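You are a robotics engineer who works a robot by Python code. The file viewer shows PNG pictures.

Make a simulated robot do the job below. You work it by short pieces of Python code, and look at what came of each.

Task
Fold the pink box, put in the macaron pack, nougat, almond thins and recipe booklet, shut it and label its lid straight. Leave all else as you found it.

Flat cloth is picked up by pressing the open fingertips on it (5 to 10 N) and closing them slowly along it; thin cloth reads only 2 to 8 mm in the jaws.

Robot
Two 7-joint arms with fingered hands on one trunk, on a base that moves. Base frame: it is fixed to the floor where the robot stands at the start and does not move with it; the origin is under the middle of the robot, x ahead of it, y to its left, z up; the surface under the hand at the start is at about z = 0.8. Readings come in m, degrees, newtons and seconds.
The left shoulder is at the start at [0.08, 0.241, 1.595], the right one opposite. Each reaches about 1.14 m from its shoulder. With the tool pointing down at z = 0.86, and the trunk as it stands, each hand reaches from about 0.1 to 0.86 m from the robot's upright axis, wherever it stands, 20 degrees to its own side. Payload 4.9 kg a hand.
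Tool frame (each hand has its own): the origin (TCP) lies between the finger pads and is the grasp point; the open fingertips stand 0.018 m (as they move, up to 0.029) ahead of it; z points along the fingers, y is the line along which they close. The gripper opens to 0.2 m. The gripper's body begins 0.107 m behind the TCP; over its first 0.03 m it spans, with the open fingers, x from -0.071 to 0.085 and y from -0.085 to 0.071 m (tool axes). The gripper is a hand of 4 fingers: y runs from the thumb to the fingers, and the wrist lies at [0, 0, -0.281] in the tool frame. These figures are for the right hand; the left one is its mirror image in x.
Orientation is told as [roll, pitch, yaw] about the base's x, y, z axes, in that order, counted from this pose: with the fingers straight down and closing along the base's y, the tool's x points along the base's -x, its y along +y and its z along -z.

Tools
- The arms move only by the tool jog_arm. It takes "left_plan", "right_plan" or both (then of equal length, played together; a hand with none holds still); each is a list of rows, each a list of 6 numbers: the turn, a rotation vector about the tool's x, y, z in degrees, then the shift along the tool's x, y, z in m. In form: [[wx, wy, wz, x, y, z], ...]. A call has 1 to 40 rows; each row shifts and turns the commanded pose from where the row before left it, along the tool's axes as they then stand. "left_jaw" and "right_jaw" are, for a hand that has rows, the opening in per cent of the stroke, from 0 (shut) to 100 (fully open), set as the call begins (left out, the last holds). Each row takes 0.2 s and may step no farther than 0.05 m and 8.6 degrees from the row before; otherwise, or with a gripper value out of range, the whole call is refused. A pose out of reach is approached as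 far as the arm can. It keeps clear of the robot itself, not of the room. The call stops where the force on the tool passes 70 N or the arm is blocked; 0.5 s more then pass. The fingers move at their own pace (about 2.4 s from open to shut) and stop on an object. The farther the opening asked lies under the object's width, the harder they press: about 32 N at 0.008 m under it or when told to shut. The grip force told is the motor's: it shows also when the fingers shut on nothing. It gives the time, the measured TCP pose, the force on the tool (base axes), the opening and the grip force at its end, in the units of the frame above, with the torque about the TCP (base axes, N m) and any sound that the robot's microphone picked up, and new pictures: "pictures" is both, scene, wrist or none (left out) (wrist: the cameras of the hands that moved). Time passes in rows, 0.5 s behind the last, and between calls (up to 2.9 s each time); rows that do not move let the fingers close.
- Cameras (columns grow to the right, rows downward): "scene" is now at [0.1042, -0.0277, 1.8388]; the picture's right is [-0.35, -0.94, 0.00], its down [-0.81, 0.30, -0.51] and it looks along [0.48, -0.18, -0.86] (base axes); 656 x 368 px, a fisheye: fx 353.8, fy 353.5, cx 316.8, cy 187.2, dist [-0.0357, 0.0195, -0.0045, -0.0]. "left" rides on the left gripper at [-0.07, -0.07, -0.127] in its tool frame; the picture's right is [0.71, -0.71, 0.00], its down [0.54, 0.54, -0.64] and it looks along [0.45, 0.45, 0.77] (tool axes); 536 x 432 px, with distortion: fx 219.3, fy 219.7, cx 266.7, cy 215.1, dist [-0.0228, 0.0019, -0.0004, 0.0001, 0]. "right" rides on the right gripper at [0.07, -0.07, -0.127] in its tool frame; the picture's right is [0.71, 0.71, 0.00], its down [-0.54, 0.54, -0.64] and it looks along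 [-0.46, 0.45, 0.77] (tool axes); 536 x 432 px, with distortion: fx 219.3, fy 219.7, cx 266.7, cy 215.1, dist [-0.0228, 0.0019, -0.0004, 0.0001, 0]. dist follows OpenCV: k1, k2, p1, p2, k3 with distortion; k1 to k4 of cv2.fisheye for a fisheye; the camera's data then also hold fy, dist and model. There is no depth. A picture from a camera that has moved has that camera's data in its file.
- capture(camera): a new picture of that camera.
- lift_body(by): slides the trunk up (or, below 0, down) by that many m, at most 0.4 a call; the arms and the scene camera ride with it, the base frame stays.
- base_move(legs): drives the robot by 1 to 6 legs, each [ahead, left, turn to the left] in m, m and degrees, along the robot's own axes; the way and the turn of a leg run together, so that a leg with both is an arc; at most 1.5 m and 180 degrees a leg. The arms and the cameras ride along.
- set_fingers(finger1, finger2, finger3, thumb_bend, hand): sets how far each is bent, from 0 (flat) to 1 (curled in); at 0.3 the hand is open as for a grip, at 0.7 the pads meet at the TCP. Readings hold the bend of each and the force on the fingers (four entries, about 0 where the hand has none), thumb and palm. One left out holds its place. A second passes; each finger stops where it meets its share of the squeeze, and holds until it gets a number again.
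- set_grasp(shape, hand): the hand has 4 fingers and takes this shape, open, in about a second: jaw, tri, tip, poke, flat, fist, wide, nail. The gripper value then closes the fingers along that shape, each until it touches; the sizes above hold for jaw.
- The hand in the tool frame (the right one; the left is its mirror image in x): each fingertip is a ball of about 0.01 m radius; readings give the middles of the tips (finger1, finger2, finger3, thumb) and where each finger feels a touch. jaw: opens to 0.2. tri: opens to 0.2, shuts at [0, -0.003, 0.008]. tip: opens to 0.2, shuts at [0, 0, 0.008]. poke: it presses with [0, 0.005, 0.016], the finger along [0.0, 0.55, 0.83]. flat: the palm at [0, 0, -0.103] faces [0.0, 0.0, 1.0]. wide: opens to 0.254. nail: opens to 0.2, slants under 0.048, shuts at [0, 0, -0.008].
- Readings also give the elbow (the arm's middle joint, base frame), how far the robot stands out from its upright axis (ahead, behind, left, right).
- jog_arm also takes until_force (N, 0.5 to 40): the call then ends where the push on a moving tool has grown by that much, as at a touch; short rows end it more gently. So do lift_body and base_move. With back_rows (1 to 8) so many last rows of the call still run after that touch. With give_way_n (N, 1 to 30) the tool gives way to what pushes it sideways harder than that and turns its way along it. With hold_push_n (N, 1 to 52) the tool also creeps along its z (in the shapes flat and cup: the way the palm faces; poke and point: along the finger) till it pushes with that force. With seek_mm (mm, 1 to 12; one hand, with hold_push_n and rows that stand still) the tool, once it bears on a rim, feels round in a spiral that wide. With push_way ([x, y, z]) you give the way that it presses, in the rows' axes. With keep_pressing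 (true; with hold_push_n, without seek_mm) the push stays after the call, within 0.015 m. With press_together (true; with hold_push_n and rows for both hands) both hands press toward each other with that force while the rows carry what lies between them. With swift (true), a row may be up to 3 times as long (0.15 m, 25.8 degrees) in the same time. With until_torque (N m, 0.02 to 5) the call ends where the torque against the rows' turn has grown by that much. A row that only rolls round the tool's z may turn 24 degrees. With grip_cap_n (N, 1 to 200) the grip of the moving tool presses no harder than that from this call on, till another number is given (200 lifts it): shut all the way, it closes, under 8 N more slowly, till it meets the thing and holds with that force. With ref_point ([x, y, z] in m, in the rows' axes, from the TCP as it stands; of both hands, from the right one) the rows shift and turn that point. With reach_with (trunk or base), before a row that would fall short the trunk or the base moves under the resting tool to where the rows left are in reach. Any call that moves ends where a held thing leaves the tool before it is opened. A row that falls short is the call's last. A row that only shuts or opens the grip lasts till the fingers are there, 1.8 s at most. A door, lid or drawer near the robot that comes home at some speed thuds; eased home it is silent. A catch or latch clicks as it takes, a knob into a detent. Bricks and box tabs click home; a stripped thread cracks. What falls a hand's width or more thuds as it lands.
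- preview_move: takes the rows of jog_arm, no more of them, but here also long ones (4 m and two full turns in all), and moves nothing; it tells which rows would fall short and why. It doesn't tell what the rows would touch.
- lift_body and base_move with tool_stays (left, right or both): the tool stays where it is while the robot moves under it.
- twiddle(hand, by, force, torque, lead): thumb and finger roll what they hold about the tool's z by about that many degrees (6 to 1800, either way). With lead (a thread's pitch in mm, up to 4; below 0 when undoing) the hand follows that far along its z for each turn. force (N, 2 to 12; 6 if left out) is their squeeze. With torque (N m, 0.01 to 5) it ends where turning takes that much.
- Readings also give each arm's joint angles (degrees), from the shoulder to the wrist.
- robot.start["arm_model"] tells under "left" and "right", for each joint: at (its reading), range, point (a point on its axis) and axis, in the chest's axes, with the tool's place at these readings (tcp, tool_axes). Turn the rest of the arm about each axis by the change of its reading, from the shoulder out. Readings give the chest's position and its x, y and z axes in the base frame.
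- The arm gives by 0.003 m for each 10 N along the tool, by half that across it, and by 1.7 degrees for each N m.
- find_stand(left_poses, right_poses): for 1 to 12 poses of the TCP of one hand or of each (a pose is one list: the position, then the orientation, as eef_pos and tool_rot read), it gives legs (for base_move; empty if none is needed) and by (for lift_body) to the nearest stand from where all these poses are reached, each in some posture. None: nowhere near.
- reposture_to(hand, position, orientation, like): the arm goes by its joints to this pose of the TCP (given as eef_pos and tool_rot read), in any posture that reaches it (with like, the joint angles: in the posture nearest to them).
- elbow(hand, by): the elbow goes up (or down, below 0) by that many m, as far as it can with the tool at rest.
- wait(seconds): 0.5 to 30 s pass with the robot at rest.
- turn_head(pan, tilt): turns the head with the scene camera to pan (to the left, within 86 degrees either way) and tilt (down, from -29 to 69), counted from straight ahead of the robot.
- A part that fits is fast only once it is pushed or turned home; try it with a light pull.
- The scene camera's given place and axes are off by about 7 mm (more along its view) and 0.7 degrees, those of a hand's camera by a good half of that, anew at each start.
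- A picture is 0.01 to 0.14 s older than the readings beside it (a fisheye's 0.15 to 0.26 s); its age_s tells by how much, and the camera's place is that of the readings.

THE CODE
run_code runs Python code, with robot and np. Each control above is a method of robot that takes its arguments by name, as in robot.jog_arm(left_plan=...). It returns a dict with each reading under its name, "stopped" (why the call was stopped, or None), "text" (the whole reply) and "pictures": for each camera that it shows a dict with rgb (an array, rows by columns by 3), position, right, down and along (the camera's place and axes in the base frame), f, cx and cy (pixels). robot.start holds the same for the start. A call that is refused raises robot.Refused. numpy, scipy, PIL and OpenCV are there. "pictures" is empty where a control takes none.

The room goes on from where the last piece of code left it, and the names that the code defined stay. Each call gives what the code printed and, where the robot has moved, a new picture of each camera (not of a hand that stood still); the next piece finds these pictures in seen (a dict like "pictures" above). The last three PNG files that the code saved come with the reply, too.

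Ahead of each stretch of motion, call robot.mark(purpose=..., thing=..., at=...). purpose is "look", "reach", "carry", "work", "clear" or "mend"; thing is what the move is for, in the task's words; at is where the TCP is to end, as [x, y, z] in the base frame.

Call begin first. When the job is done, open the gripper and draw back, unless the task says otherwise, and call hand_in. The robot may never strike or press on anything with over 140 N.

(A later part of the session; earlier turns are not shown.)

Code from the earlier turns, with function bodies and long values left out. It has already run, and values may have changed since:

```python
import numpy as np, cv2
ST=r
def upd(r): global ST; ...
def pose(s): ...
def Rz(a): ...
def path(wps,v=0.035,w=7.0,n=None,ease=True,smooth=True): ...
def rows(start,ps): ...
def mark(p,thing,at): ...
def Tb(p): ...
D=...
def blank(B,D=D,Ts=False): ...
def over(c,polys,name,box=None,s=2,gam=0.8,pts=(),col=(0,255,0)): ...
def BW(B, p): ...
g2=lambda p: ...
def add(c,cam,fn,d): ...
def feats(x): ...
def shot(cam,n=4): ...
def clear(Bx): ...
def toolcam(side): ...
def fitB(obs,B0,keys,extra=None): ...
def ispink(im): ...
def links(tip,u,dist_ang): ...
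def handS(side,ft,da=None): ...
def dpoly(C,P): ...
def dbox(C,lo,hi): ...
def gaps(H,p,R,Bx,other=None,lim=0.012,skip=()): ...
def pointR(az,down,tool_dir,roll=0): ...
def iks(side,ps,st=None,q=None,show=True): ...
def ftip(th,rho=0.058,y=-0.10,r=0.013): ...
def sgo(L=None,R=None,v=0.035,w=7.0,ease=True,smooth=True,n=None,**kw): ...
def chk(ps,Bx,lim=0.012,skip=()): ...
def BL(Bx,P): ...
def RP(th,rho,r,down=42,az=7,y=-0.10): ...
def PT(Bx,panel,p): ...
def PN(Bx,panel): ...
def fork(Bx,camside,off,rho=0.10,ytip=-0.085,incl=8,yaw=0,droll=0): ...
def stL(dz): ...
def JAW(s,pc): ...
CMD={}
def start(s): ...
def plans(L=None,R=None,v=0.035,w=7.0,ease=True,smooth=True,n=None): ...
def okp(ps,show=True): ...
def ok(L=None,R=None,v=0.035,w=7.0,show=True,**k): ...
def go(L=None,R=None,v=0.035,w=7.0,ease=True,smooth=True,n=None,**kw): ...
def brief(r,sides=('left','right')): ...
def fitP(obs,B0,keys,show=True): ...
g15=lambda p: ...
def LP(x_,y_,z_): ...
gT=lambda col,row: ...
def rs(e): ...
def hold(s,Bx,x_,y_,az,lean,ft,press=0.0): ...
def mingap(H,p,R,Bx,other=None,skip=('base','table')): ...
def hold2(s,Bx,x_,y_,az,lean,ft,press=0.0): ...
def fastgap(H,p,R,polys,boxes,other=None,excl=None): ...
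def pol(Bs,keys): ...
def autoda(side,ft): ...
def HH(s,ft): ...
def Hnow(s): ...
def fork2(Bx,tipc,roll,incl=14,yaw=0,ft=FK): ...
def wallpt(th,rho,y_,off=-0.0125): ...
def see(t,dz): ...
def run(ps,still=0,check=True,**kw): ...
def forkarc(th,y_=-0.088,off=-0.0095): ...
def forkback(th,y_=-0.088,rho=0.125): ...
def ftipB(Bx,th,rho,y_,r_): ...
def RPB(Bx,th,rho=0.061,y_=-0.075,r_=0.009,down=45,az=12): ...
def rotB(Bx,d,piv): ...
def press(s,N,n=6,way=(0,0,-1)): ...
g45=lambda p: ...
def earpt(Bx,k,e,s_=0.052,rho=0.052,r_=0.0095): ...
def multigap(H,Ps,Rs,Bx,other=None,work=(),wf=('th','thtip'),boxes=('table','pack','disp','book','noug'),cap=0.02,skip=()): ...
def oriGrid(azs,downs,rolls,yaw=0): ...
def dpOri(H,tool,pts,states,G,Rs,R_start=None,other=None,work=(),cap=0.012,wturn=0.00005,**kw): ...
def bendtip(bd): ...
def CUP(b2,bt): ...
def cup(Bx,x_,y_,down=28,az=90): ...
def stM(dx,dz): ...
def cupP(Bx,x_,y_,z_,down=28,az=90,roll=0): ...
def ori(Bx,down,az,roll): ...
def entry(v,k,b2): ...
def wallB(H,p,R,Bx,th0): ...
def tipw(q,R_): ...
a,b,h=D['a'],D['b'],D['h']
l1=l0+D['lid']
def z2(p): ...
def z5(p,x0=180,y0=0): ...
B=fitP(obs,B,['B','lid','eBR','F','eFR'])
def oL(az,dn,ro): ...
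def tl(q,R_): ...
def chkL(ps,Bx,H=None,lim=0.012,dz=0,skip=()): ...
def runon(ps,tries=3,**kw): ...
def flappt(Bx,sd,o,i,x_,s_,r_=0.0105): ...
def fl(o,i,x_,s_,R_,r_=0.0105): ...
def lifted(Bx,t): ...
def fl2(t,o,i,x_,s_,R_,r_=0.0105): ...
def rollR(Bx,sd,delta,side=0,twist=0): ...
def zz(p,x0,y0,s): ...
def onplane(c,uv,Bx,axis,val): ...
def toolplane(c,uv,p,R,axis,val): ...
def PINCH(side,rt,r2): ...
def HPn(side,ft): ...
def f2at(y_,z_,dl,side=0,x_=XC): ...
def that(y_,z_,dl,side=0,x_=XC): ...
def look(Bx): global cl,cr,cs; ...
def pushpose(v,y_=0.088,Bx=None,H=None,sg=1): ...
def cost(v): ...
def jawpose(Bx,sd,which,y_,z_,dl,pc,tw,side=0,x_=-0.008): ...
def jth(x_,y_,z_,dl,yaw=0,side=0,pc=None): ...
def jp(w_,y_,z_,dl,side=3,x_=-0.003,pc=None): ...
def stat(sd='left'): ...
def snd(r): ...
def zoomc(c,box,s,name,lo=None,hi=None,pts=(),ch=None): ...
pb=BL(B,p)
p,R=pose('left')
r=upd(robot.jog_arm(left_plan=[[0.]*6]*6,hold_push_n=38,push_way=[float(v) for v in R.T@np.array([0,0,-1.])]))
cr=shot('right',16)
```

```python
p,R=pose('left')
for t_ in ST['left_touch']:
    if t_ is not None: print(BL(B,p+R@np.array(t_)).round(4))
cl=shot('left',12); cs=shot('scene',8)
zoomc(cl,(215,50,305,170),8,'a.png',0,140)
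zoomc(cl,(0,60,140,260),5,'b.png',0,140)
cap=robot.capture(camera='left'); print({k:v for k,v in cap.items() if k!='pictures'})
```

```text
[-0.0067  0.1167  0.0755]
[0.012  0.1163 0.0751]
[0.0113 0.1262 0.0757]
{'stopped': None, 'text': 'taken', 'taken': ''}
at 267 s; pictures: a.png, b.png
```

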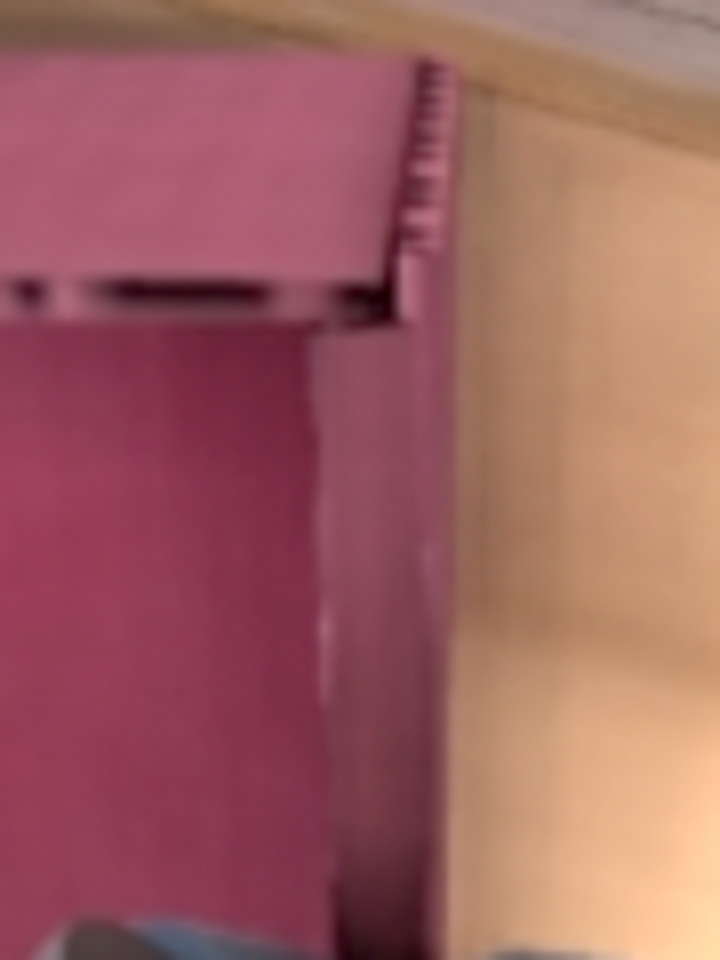

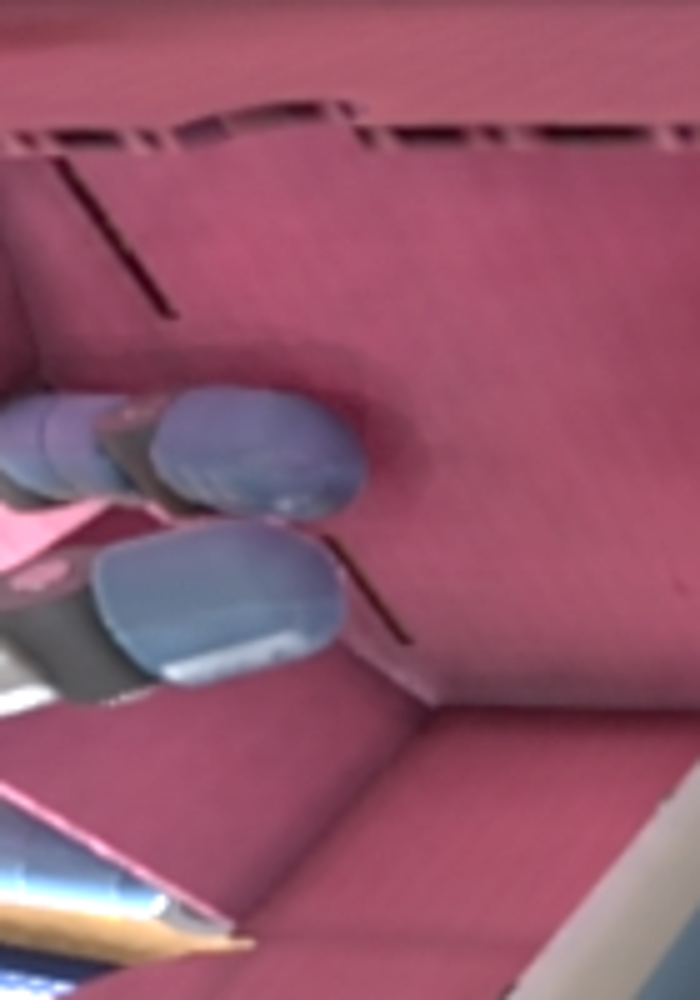

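```python
B.update(oL=90,iL=180,F=91,B=89)
cs=shot('scene',6); cl=shot('left',6); cr=shot('right',6)
over(cs,blank(B),'s.png',box=(170,0,430,180),s=4)
over(cr,blank(B),'r.png',s=2)
def mixB(A,C,t): return {k:A.get(k,0)*(1-t)+C.get(k,0)*t for k in set(A)|set(C)}
def carry(A,C,p,R):
    Ta=blank(A,D,True)[1]['base']; Tc=blank(C,D,True)[1]['base']; M=Tc@np.linalg.inv(Ta)
    return M[:3,:3]@p+M[:3,3],M[:3,:3]@R
B2={**B,'x':0.10,'y':-0.168,'yaw':-18}
def hookP(Bx,y_,z_,dl=65,pc=30,x_=-0.002,side=3): return jawpose(Bx,'L','in',y_,z_,dl,pc,-45,side=side,x_=x_)
def rp(Bx,w_,y_,z_,dl,pc,x_=-0.003,side=0,yaw=0):
    R0_=Rz(yaw)@rollR(Bx,'R',dl,side); u=(0.01+0.001*pc)*np.cos(np.radians(45))*{'in':1,'out':-1,'mid':0}[w_]
    return (BW(Bx,[x_,y_,z_])-R0_@np.array([0,u,0.008]),R0_@Rz(45))
pr,Rr=pose('right'); pl,Rl=pose('left'); print(BL(B,pr),BL(B,pl))
q=iks('right',[carry(B,mixB(B,B2,t),pr,Rr) for t in np.linspace(0,1,8)])
for P_ in [rp(B2,'mid',-0.29,0.11,45,100),rp(B2,'mid',-0.25,0.02,45,0,x_=0.02),rp(B2,'mid',-0.31,0.0,30,0,x_=-0.06,yaw=-25),rp(B2,'mid',-0.268,-0.04,20,0,x_=-0.045,yaw=-35),rp(B2,'mid',-0.2,0.10,30,0),rp(B2,'out',-0.136,0.045,45,45),rp(B2,'out',-0.136,0.045,88,45,side=3),rp(B2,'out',-0.136,0.1,88,5,side=3)]:
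    q=iks('right',[P_],q=q)
q=None
for P_ in [hookP(B2,0.0,0.135,72),hookP(B2,-0.175,0.12),hookP(B2,-0.175,0.04),hookP(B2,-0.124,0.035),hookP(B2,0.09,0.06,88)]:
    q=iks('left',[P_],q=q)
print([(j['range']) for j in robot.start['arm_model']['left']['joints']] if 'joints' in robot.start['arm_model']['left'] else robot.start['arm_model']['left'])
```

```text
[-0.0009 -0.0948  0.0307] [0.0016 0.124  0.0919]
right ik [ 75.   0. -57.  93.  71. -92.   2.] err 0.0001
right ik [  91.   11.  -63.  113.   61. -113.  -28.] err 0.0001
right ik [  89.    8.  -66.  102.   54. -104.  -36.] err 0.0001
right ik [  70.  -17.  -15.  111.   56. -103.  -47.] err 0.0
right ik [ 73. -23. -16. 103.  63. -90. -55.] err 0.0
right ik [  61.    1.  -32.  108.   65. -108.  -33.] err 0.0001
right ik [  52.    2.  -41.  112.   47. -101.  -22.] err 0.0
right ik [  46.   26.  -74.  110.   26. -112.   11.] err 0.0
right ik [  52.   40.  -84.  116.   42. -111.   23.] err 0.0
left ik [ 32.  46. -73. 101.  59. -97.  -7.] err 0.0
left ik [ 16.  43. -71.  96.  58. -87.   2.] err 0.0
left ik [ 17.  39. -74.  90.  54. -81.  -4.] err 0.0
left ik [ 23.  38. -75.  91.  55. -82.  -8.] err 0.0
left ik [ 36.  47. -81.  97.  48. -98. -10.] err 0.0
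{'at': [-17.99, 13.07, -2.47, 102.08, 0.58, -114.98, 110.65], 'range': [[-107.0, 107.0], [-66.0, 124.0], [-147.0, 147.0], [2.0, 147.0], [-164.0, 164.0], [-115.0, 115.0], [-172.0, 172.0]], 'point': [[0.0736, 0.2433, 0.1104], [0.074, 0.2431, 0.0001], [0.1033, 0.2336, -0.1305], [0.2095, 0.1972, -0.4256], [0.338, 0.1492, -0.4064], [0.5753, 0.0597, -0.2862], [0.5757, 0.0596, -0.3562]], 'axis': [[-0.0038, 0.0014, 1.0], [-0.3089, -0.9511, 0.0002], [-0.2187, 0.0712, 0.9732], [-0.3486, -0.9372, -0.0098], [-0.8455, 0.3189, -0.4284], [-0.3526, -0.9358, -0.0006], [-0.0065, 0.0018, 1.0]], 'slides': [False, False, False, False, False, False, False], 'tcp': [0.5771, 0.0592, -0.5669], 'tool_axes': [[-1.0, 0.0, -0.0065], [0.0, 1.0, -0.0018], [0.0065, -0.0018, -1.0]]}
at 267 s; pictures: s.png, r.png
```

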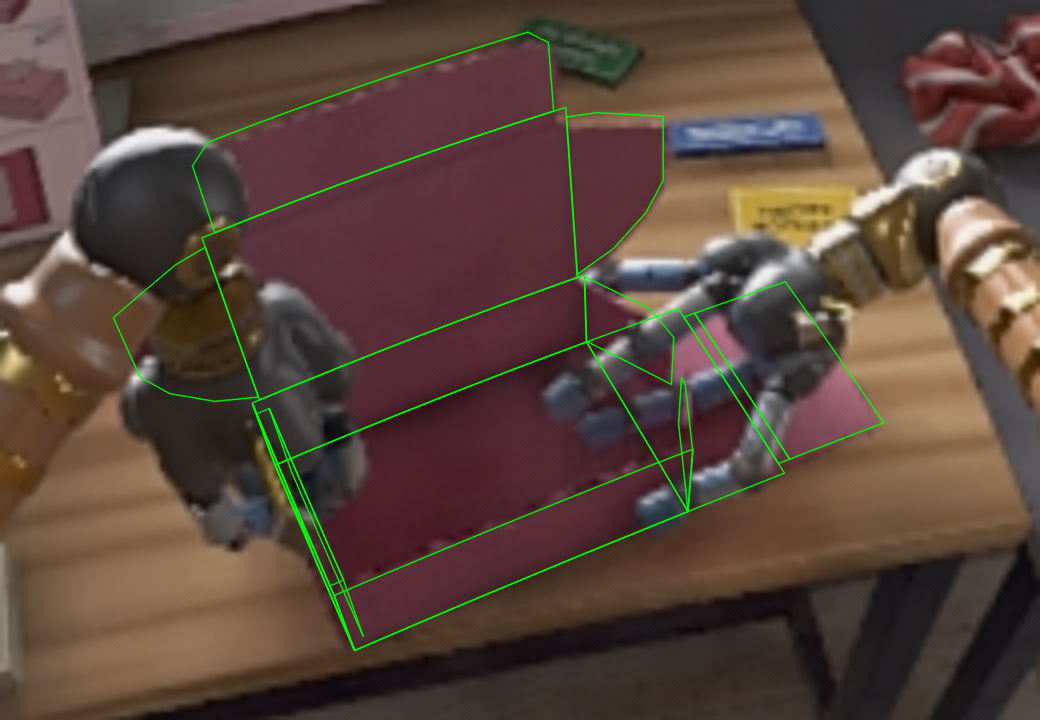

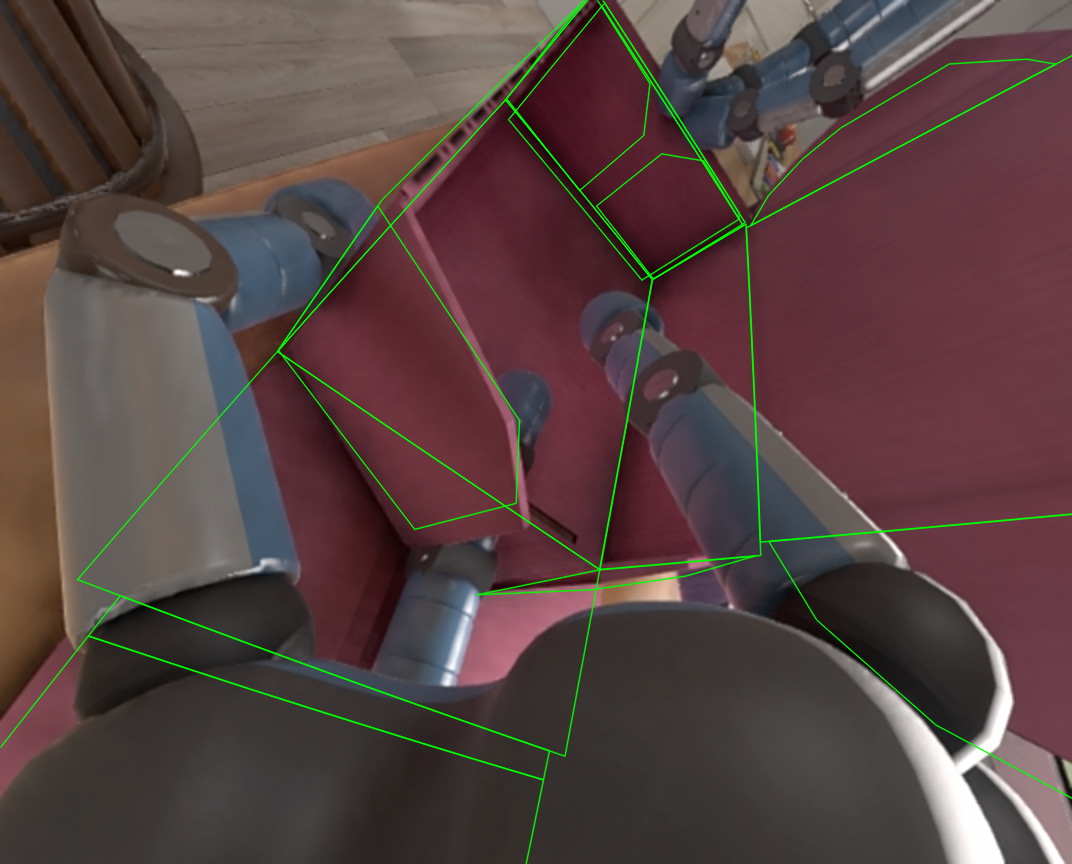

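```python
n=12; ts=np.r_[0,0,(1-np.cos(np.linspace(0,np.pi,n-1)[1:]))/2]
lz=np.r_[0.004,0.008,[0.008]*(n-2)]
psR=[(lambda P_:(P_[0]+[0,0,z_],P_[1]))(carry(B,mixB(B,B2,t),pr,Rr)) for t,z_ in zip(ts,lz)]
wl=[(pl,Rl),(pl+[0,0,0.05]+PN(B,'base')@[-0.008,-0.005,0],Rl),hookP(B,-0.01,0.155,70,x_=-0.012)]
psL=[carry(B,mixB(B,B2,t),*P_) for t,P_ in zip(ts,path(wl,n=n))]
ps={'left':psL,'right':psR}; CMD.clear()
print(okp(ps)); print(np.abs(np.array(rows(pose('left'),psL))).max(0).round(3),np.abs(np.array(rows(pose('right'),psR))).max(0).round(3))
HJ=HH('left',JAW('left',30)); Hr=Hnow('right')
for i in range(n):
    g_=gaps(HJ,*psL[i],mixB(B,B2,ts[i]),(Hr,*psR[i]),lim=0.015)
    if g_: print(i,g_)
```

```text
{'left': 12, 'right': 12} ['every row is in reach']
True
[1.56  2.798 4.722 0.011 0.014 0.016] [4.491 0.011 1.573 0.004 0.008 0.001]
0 {'tL:f1tip': 9, 'tL:f2tip': 9, 'iL:f1tip': 9, 'iL:f2tip': 9}
at 267 s; pictures: scene
```

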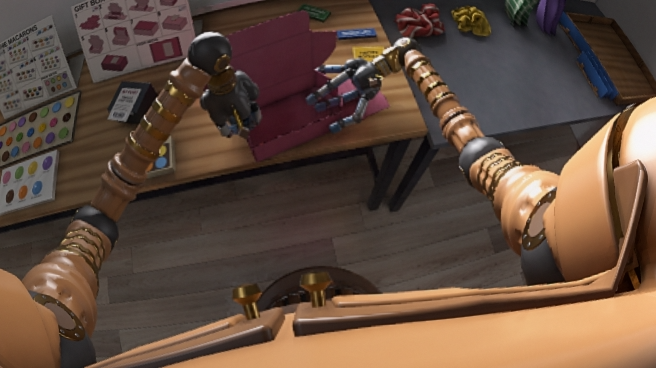

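```python
mark('work','pink box: turn so the right flap overhangs',psR[-1][0])
r=runon(ps); snd(r)
Bold=B; B=dict(B2)
cs=shot('scene',6); cl=shot('left',6); cr=shot('right',6)
over(cs,blank(B),'s.png',box=(170,0,430,200),s=4)
over(cl,blank(B),'l.png',s=2)
over(cr,blank(B),'r.png',s=2)
```

```text
err left [  0.8  -0.9 -13.8] 1.3
  err right [-1.6 -0.2 -5. ] 0.5
t 270.7 stopped: None
  left [ 0.0955 -0.1469  0.143 ] F(table) [-0.7  0.2  0.1] w 0.0061 ff [0.0, 0.1, 0.0, 0.1, 0.0, 0.0] q [36, 53, -82, 103, 68, -89, -2]
  right [ 0.0682 -0.2581  0.0377] F(table) [3.7 0.1 8.3] w 0.0772 ff [0.0, 5.7, 21.7, 0.0, 12.9, 0.1] q [73, -1, -54, 94, 70, -94, 2]
    right_touch : [None, [0.0011, 0.0879, 0.0099], [-0.0485, -0.003, -0.0464], [0.0, -0.0734, 0.0077]]
SOUND: []
at 271 s; pictures: scene, right, left, s.png, l.png, r.png
```

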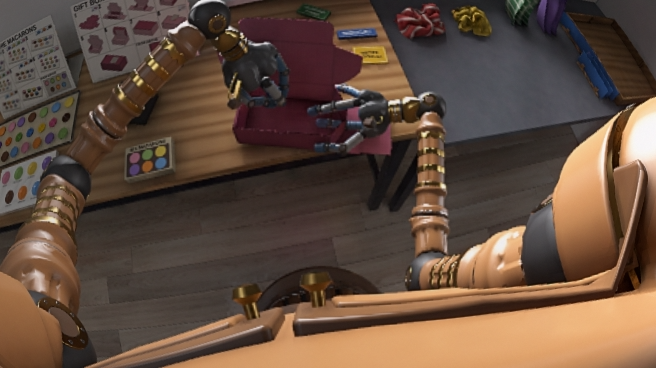

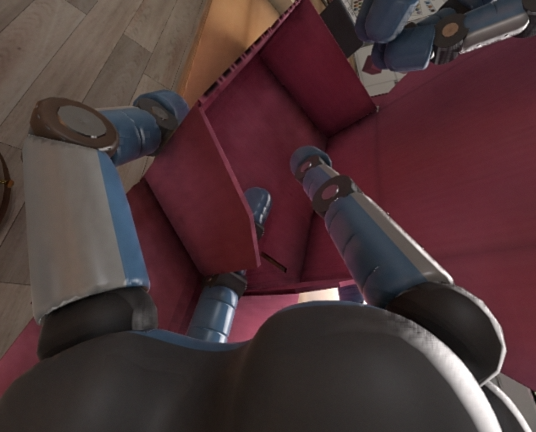

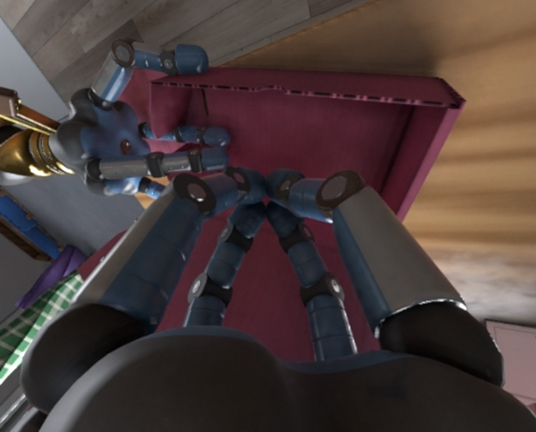

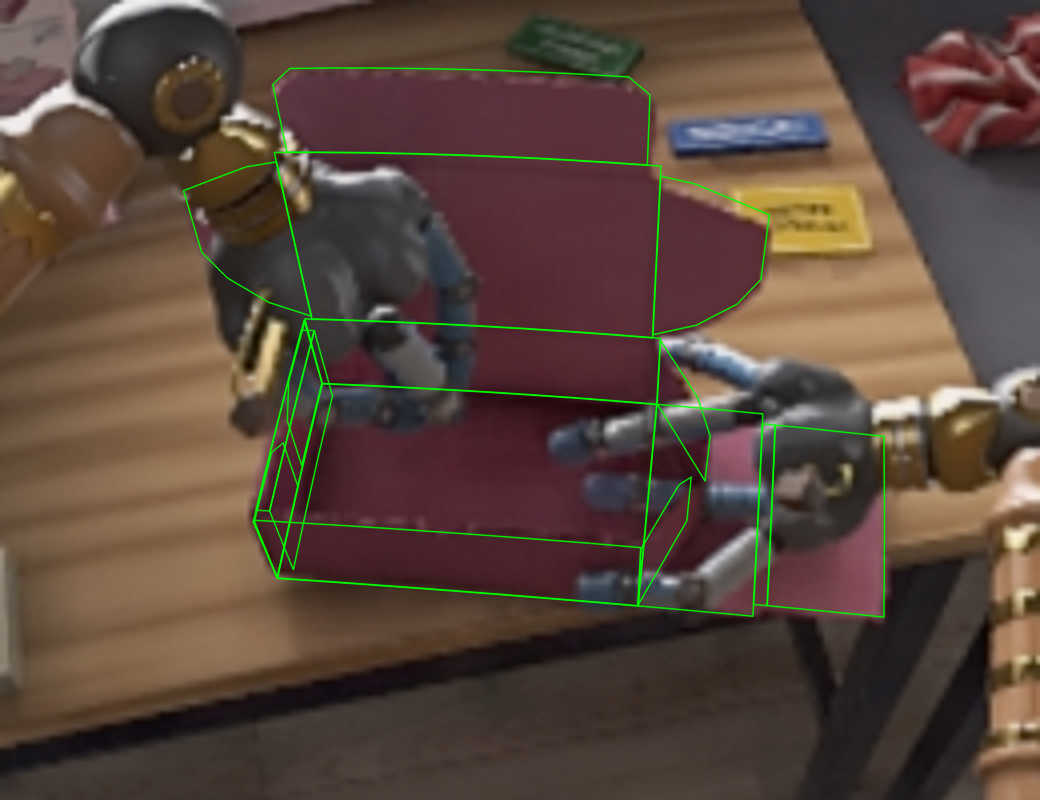

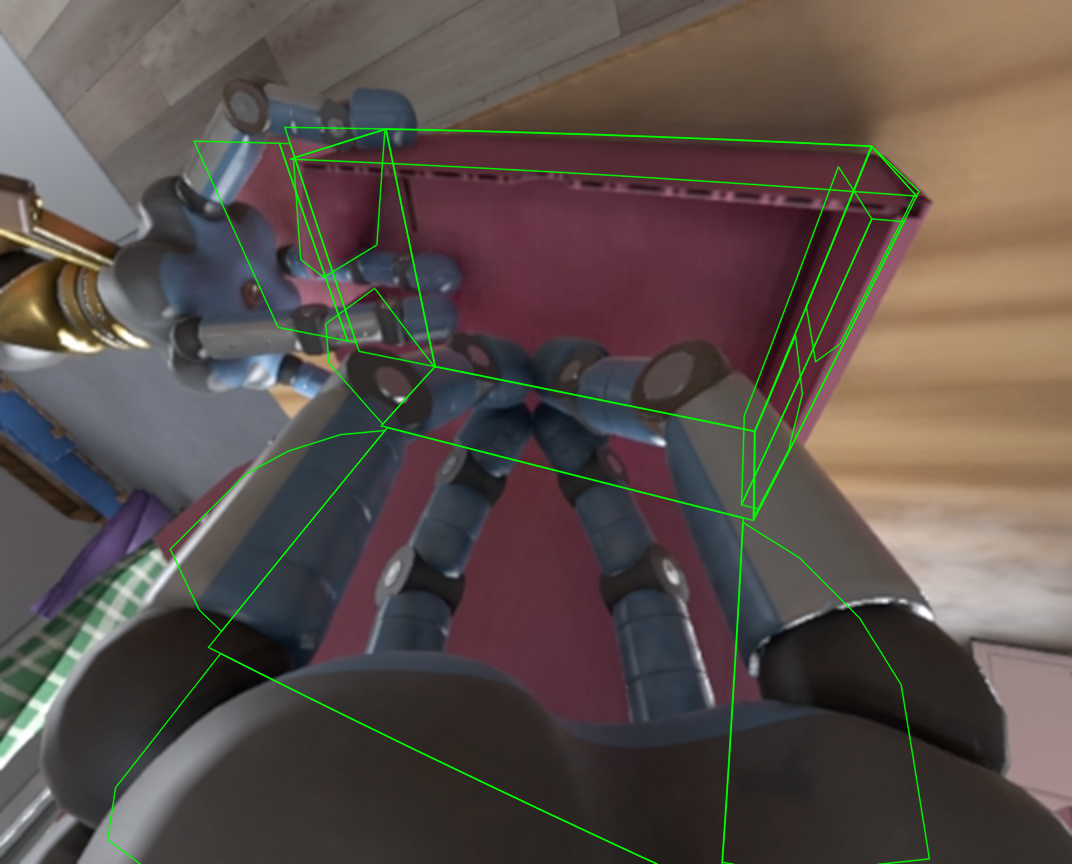

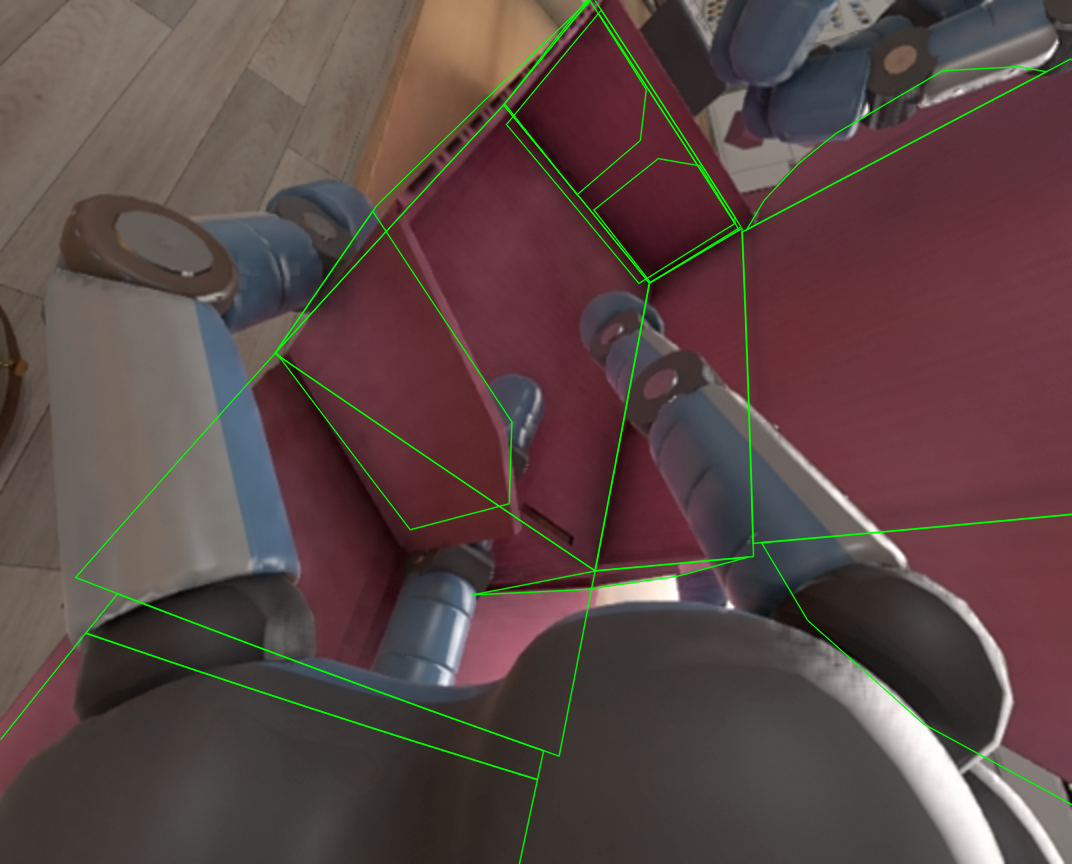

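```python
cl=shot('left',16)
zoomc(cl,(370,80,470,200),8,'a.png',5,110)
zoomc(cl,(170,60,270,180),8,'b.png',5,110)
pr,Rr=pose('right'); N_=PN(B,'base'); print(BL(B,pr), BL(B,start('right')[0]))
Hc=HH('right',[ST['right_fingertips'][0],[0,0.116,0.006],ST['right_fingertips'][2],[0,-0.116,0.006]])
tgt=rp(B,'mid',-0.29,0.115,45,100,x_=0.0)
wp=[(pr+N_@[0,-0.008,0.014],Rr),(pr+N_@[0,-0.06,0.018],Rr),(pr+N_@[0,-0.125,0.04],Rr),tgt]
CMD.clear()
good,ps=ok(R=wp,v=0.035,w=7)
for i,(p_,R_) in enumerate(ps['right']):
    g_=gaps(Hc,p_,R_,B,lim=0.008)
    if g_: print(i,g_)
print('open jaw',gaps(HH('right',JAW('right',100)),*tgt,B,lim=0.03))
```

```text
[-0.0024 -0.0955  0.0337] [-0.0009 -0.0948  0.0387]
{'right': 13} ['every row is in reach']
0 {'B:f2': 5, 'eFR:f3': 0, 'eBR:f2': 5, 'eBR:f3': 6}
1 {'eFR:f3': -2, 'eBR:f3': 7}
2 {'eFR:f3': 6, 'eFR:f3tip': -1}
open jaw {}
at 271 s; pictures: scene, a.png, b.png
```

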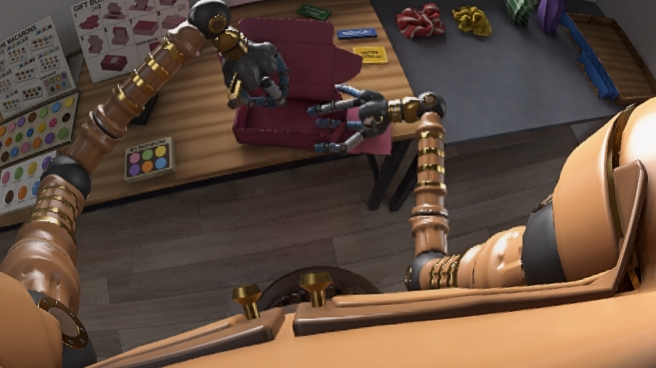

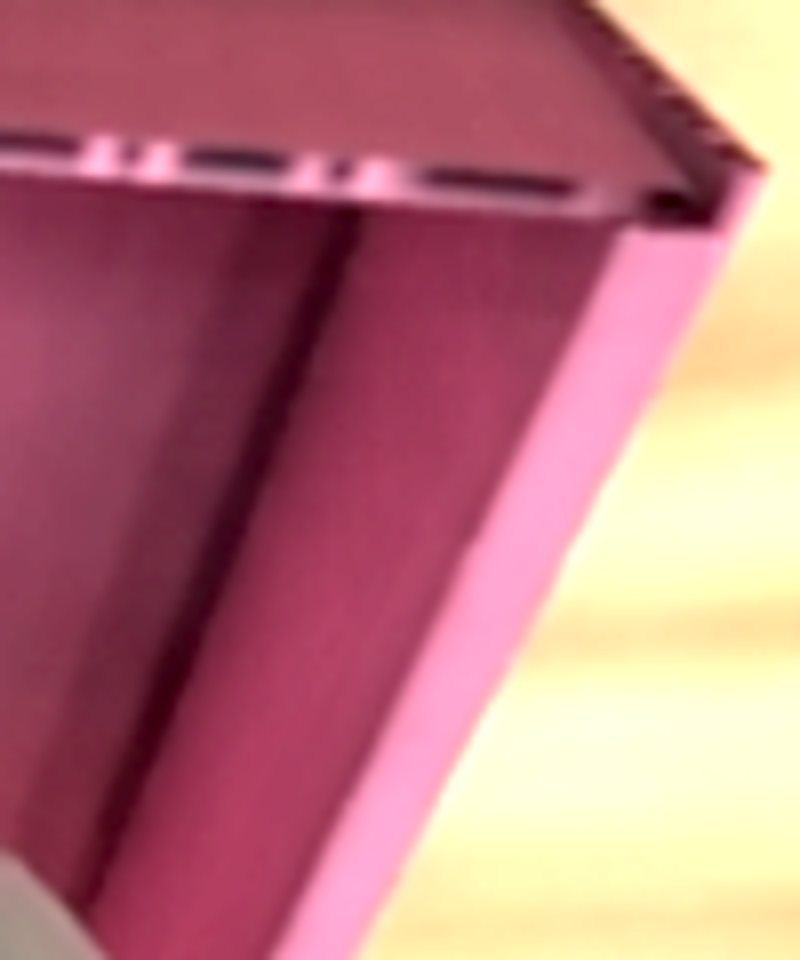

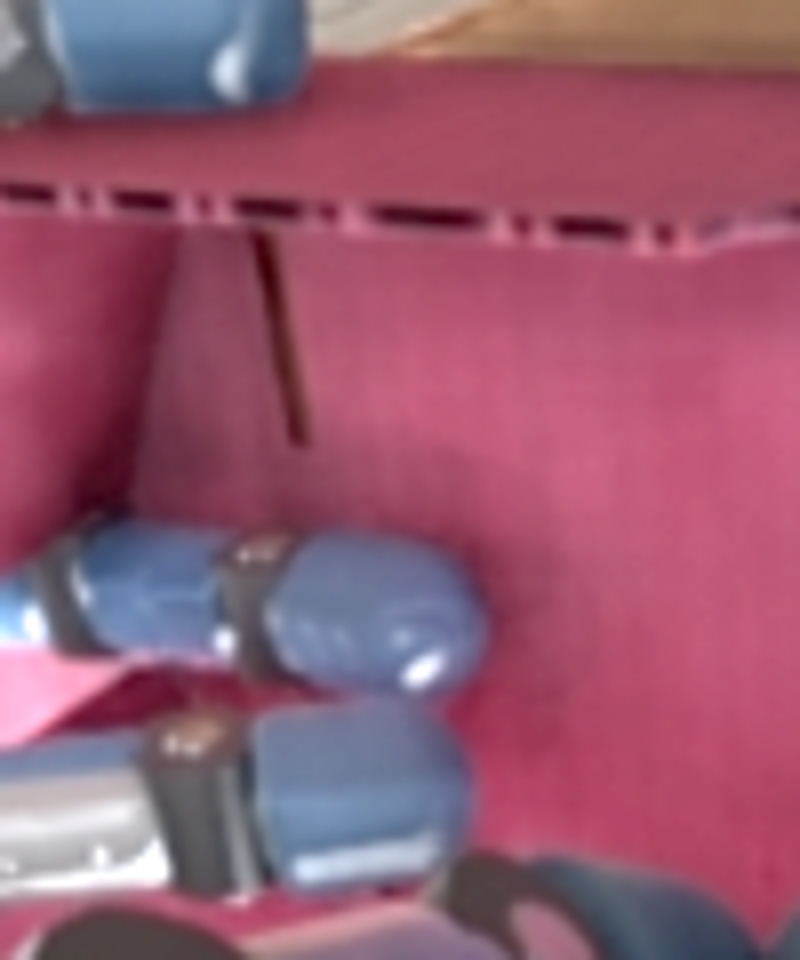

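```python
mark('clear','pink box',tgt[0])
r=upd(robot.set_fingers(finger2=0.27,thumb_bend=0.27,hand='right')); brief(r,('right',)); snd(r)
pr,Rr=pose('right'); print(BL(B,pr),ST['right_fingertips'])
wp=[(pr+N_@[0.004,-0.006,0.013],Rr),(pr+N_@[0.005,-0.06,0.018],Rr),(pr+N_@[0.005,-0.125,0.04],Rr),tgt]
CMD.clear()
r=runon(plans(R=wp,v=0.035,w=7)); snd(r)
r=upd(robot.set_grasp(shape='jaw',hand='right')); brief(r,('right',))
cs=shot('scene',6); cl=shot('left',6); cr=shot('right',6)
over(cs,blank(B),'s.png',box=(170,0,430,200),s=4)
over(cl,blank(B),'l.png',s=2)
over(cr,blank(B),'r.png',s=2)
```

```text
t 272.0 stopped: None
  right [ 0.068  -0.2579  0.0368] F(table) [ 1.5 -1.2  5.9] w 0.1061 ff [0.0, 0.1, 6.1, 0.0, 0.1, 0.1] q [73, -1, -54, 94, 71, -94, 3]
    right_touch : [None, None, [-0.0476, -0.0023, -0.0461], None]
SOUND: []
[-0.0027 -0.0954  0.0328] [[0.0327, 0.0053, 0.0187], [0.0008, 0.1114, 0.0082], [-0.0073, 0.0024, 0.0123], [-0.0006, -0.1115, 0.007]]
  err right [-0.3 -0.  -2.6] 0.5
t 275.6 stopped: None
  right [ 0.0083 -0.4492  0.1221] F(table) [ 0.6 -0.1  0.1] w 0.1164 ff [0.0, 0.1, 0.1, 0.1, 0.0, 0.0] q [86, 8, -55, 115, 60, -116, -29]
SOUND: []
t 276.5 stopped: None
  right [ 0.0083 -0.4493  0.1221] F(table) [0.1 0.3 0.1] w 0.1931 ff [0.0, 0.1, 0.1, 0.0, 0.1, 0.1] q [86, 8, -55, 115, 60, -116, -29]
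at 277 s; pictures: scene, right, s.png, l.png, r.png
```

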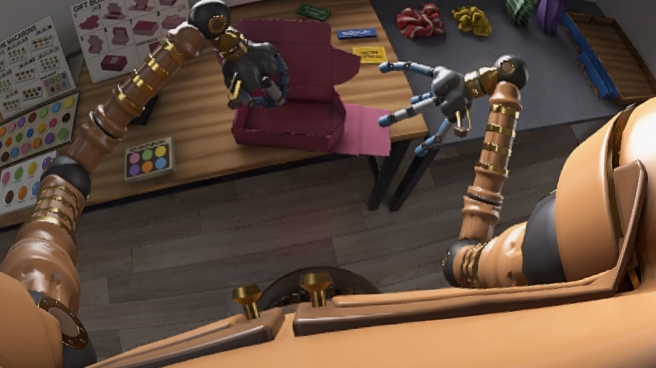

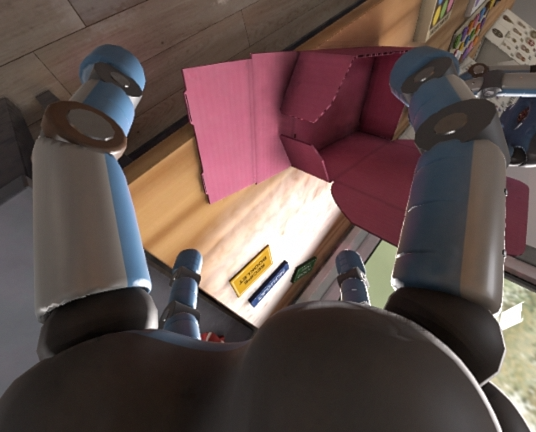

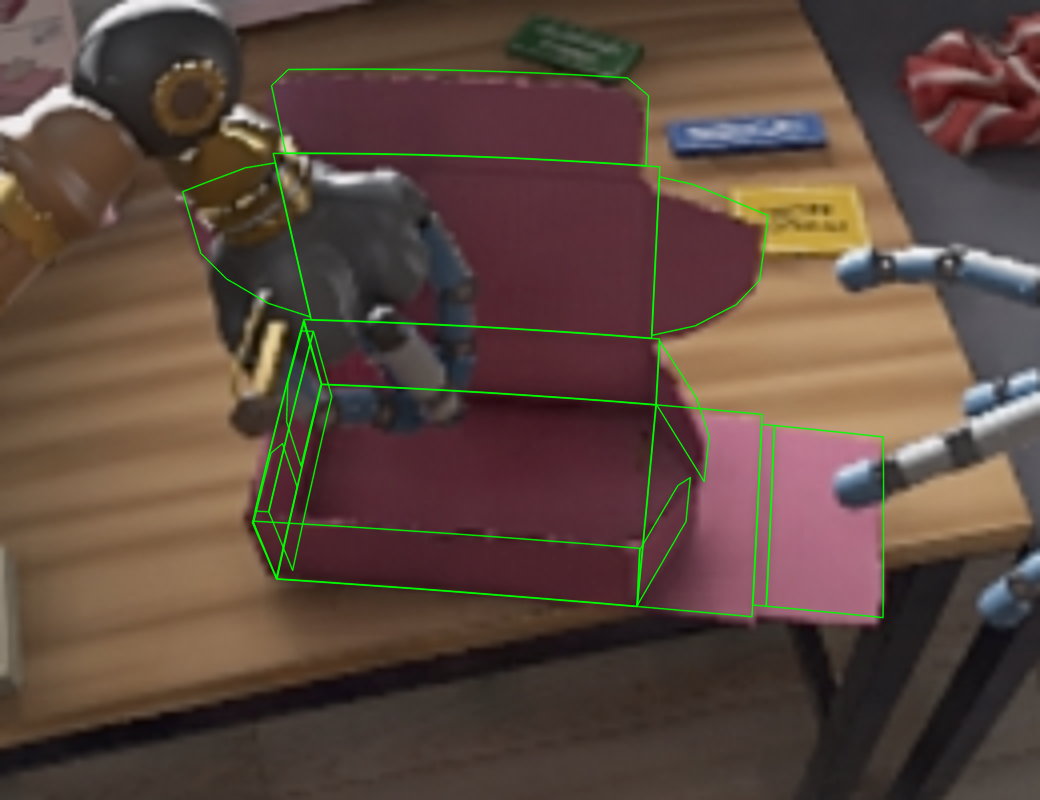

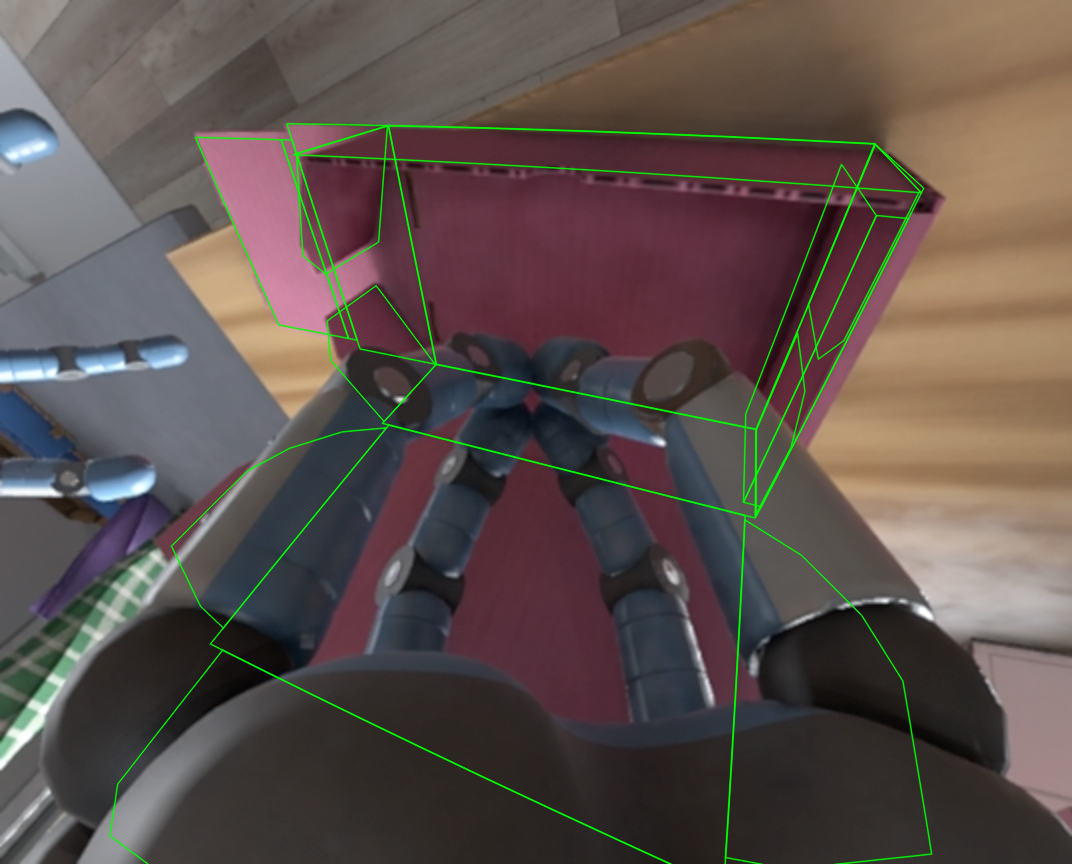

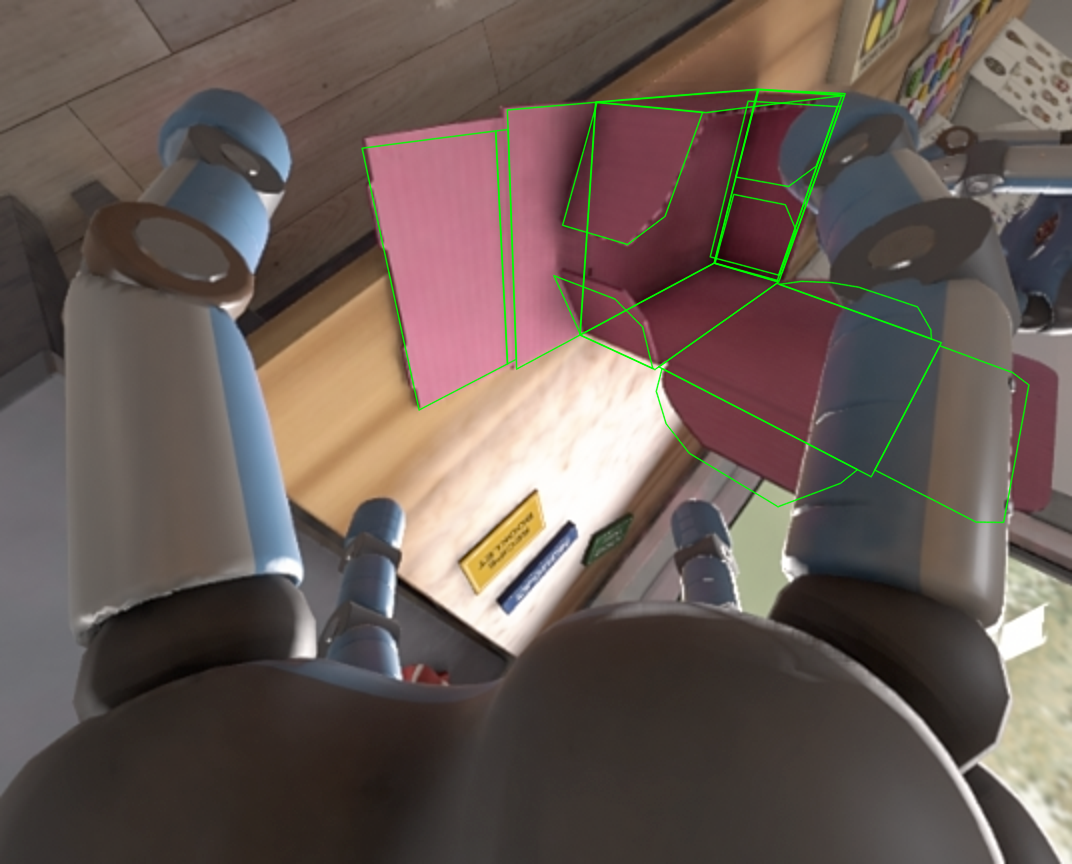

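```python
z2_=lambda p_: zz(p_,0,0,2)
ye=-(b+h+D['top']+D['inn'])
obs=[(cr,'iR',(-D['ia'],ye),z2_((367,137))),(cr,'iR',(D['ia'],ye),z2_((420,408))),(cr,'oR',(-a,-b-h),z2_((502,108))),(cr,'oR',(a,-b-h),z2_((513,368))),(cr,'base',(a,-b),z2_((582,335))),
(cr,'eFR',(-a-.001,-b-D['ear']),z2_((565,227))),(cr,'eBR',(a+.001,-b-D['ear']),z2_((563,270))),(cr,'F',(-a-h,-b),z2_((703,115))),(cr,'B',(a+h,-b),z2_((660,368))),
(cl,'iR',(-D['ia'],ye),z2_((195,133))),(cl,'oR',(-a,-b-h),z2_((288,123))),(cl,'base',(-a,b),z2_((878,146))),(cl,'F',(-a-h,-b),z2_((303,158))),(cl,'F',(-a-h,b),z2_((930,210))),
(cs,'iR',(-D['ia'],ye),zz((878,624),170,0,4)),(cs,'iR',(D['ia'],ye),zz((884,436),170,0,4)),(cs,'tuck',((l1+0.066,-0.1),(l1+0.066,0.1)),zz((460,76),170,0,4)),(cr,'tuck',((l1+0.066,-0.1),(l1+0.066,0.1)),z2_((1057,430)))]
B=fitP(obs,B,['x','y','yaw','eFR','eBR','F','B','lid'])
over(cr,blank(B),'r.png',s=2)
anch=rp(B,'mid',-0.252,0.020,45,0,x_=0.02)
print(Tb(anch[0]))
HJ=HH('left',JAW('left',30)); HRc=HH('right',JAW('right',0))
hp=[hookP(B,-0.172,0.135,x_=-0.008),hookP(B,-0.172,0.09,x_=-0.005),hookP(B,-0.170,0.042),hookP(B,-0.125,0.041)]
for P_ in hp[:3]: print(gaps(HJ,*P_,B,(HRc,*anch),lim=0.015))
for e in (100,105,110): print(e,gaps(HJ,*hookP(B,-0.125,0.035),{**B,'eFR':e,'eBR':e,'oR':62},lim=0.008))
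```

```text
res [-0.2  2.5 -0.1 -0.9  4.4 -0.6  2.2 -0.6 -0.7 -0.6  0.2 -1.6 -0.9 -0.8
  2.1  0.4 -2.4  0.6  0.6  0.3  0.7 -0.8  0.8  2.  -1.8  0.4 -3.  -0.9
  0.1 -1.2 -0.8  0.6  1.   6.2] {'x': 0.1016, 'y': -0.1663, 'yaw': -18.5903, 'eFR': 70.8095, 'eBR': 63.5623, 'F': 92.5149, 'B': 88.2053, 'lid': 0.7865}
[ 0.0384 -0.4169  0.0297]
{}
{'eFR:th': 7, 'eFR:thtip': 3, 'eBR:f3tip': 9}
{'base:f3': 9, 'base:f3tip': 7, 'base:th': 9, 'base:thtip': 4, 'F:th': 9, 'eFR:th': 9, 'eFR:thtip': 6, 'eBR:f2': 5, 'eBR:f2tip': 6, 'eBR:f3tip': 9, 'oR:f3': 9, 'oR:f3tip': 7, 'oR:th': 9, 'oR:thtip': 4, 'table:f3tip': 9, 'table:th': 9, 'table:thtip': 6}
100 {'base:f3': 6, 'base:f3tip': 0, 'base:th': 3, 'base:thtip': -3, 'eFR:f1': -7, 'eFR:f1tip': -1, 'eBR:f2': -5, 'eBR:f2tip': 0, 'oR:f1': 5, 'oR:f1tip': -1, 'oR:f2': 6, 'oR:f2tip': 1, 'table:f3tip': 2, 'table:th': 6, 'table:thtip': -1}
105 {'base:f3': 6, 'base:f3tip': 0, 'base:th': 3, 'base:thtip': -3, 'eFR:f1': -4, 'eFR:f1tip': 3, 'eBR:f2': -1, 'eBR:f2tip': 5, 'oR:f1': 5, 'oR:f1tip': -1, 'oR:f2': 6, 'oR:f2tip': 1, 'table:f3tip': 2, 'table:th': 6, 'table:thtip': -1}
110 {'base:f3': 6, 'base:f3tip': 0, 'base:th': 3, 'base:thtip': -3, 'eFR:f1': -1, 'eFR:f1tip': 7, 'eBR:f2': 3, 'oR:f1': 5, 'oR:f1tip': -1, 'oR:f2': 6, 'oR:f2tip': 1, 'table:f3tip': 2, 'table:th': 6, 'table:thtip': -1}
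at 277 s; pictures: r.png
```

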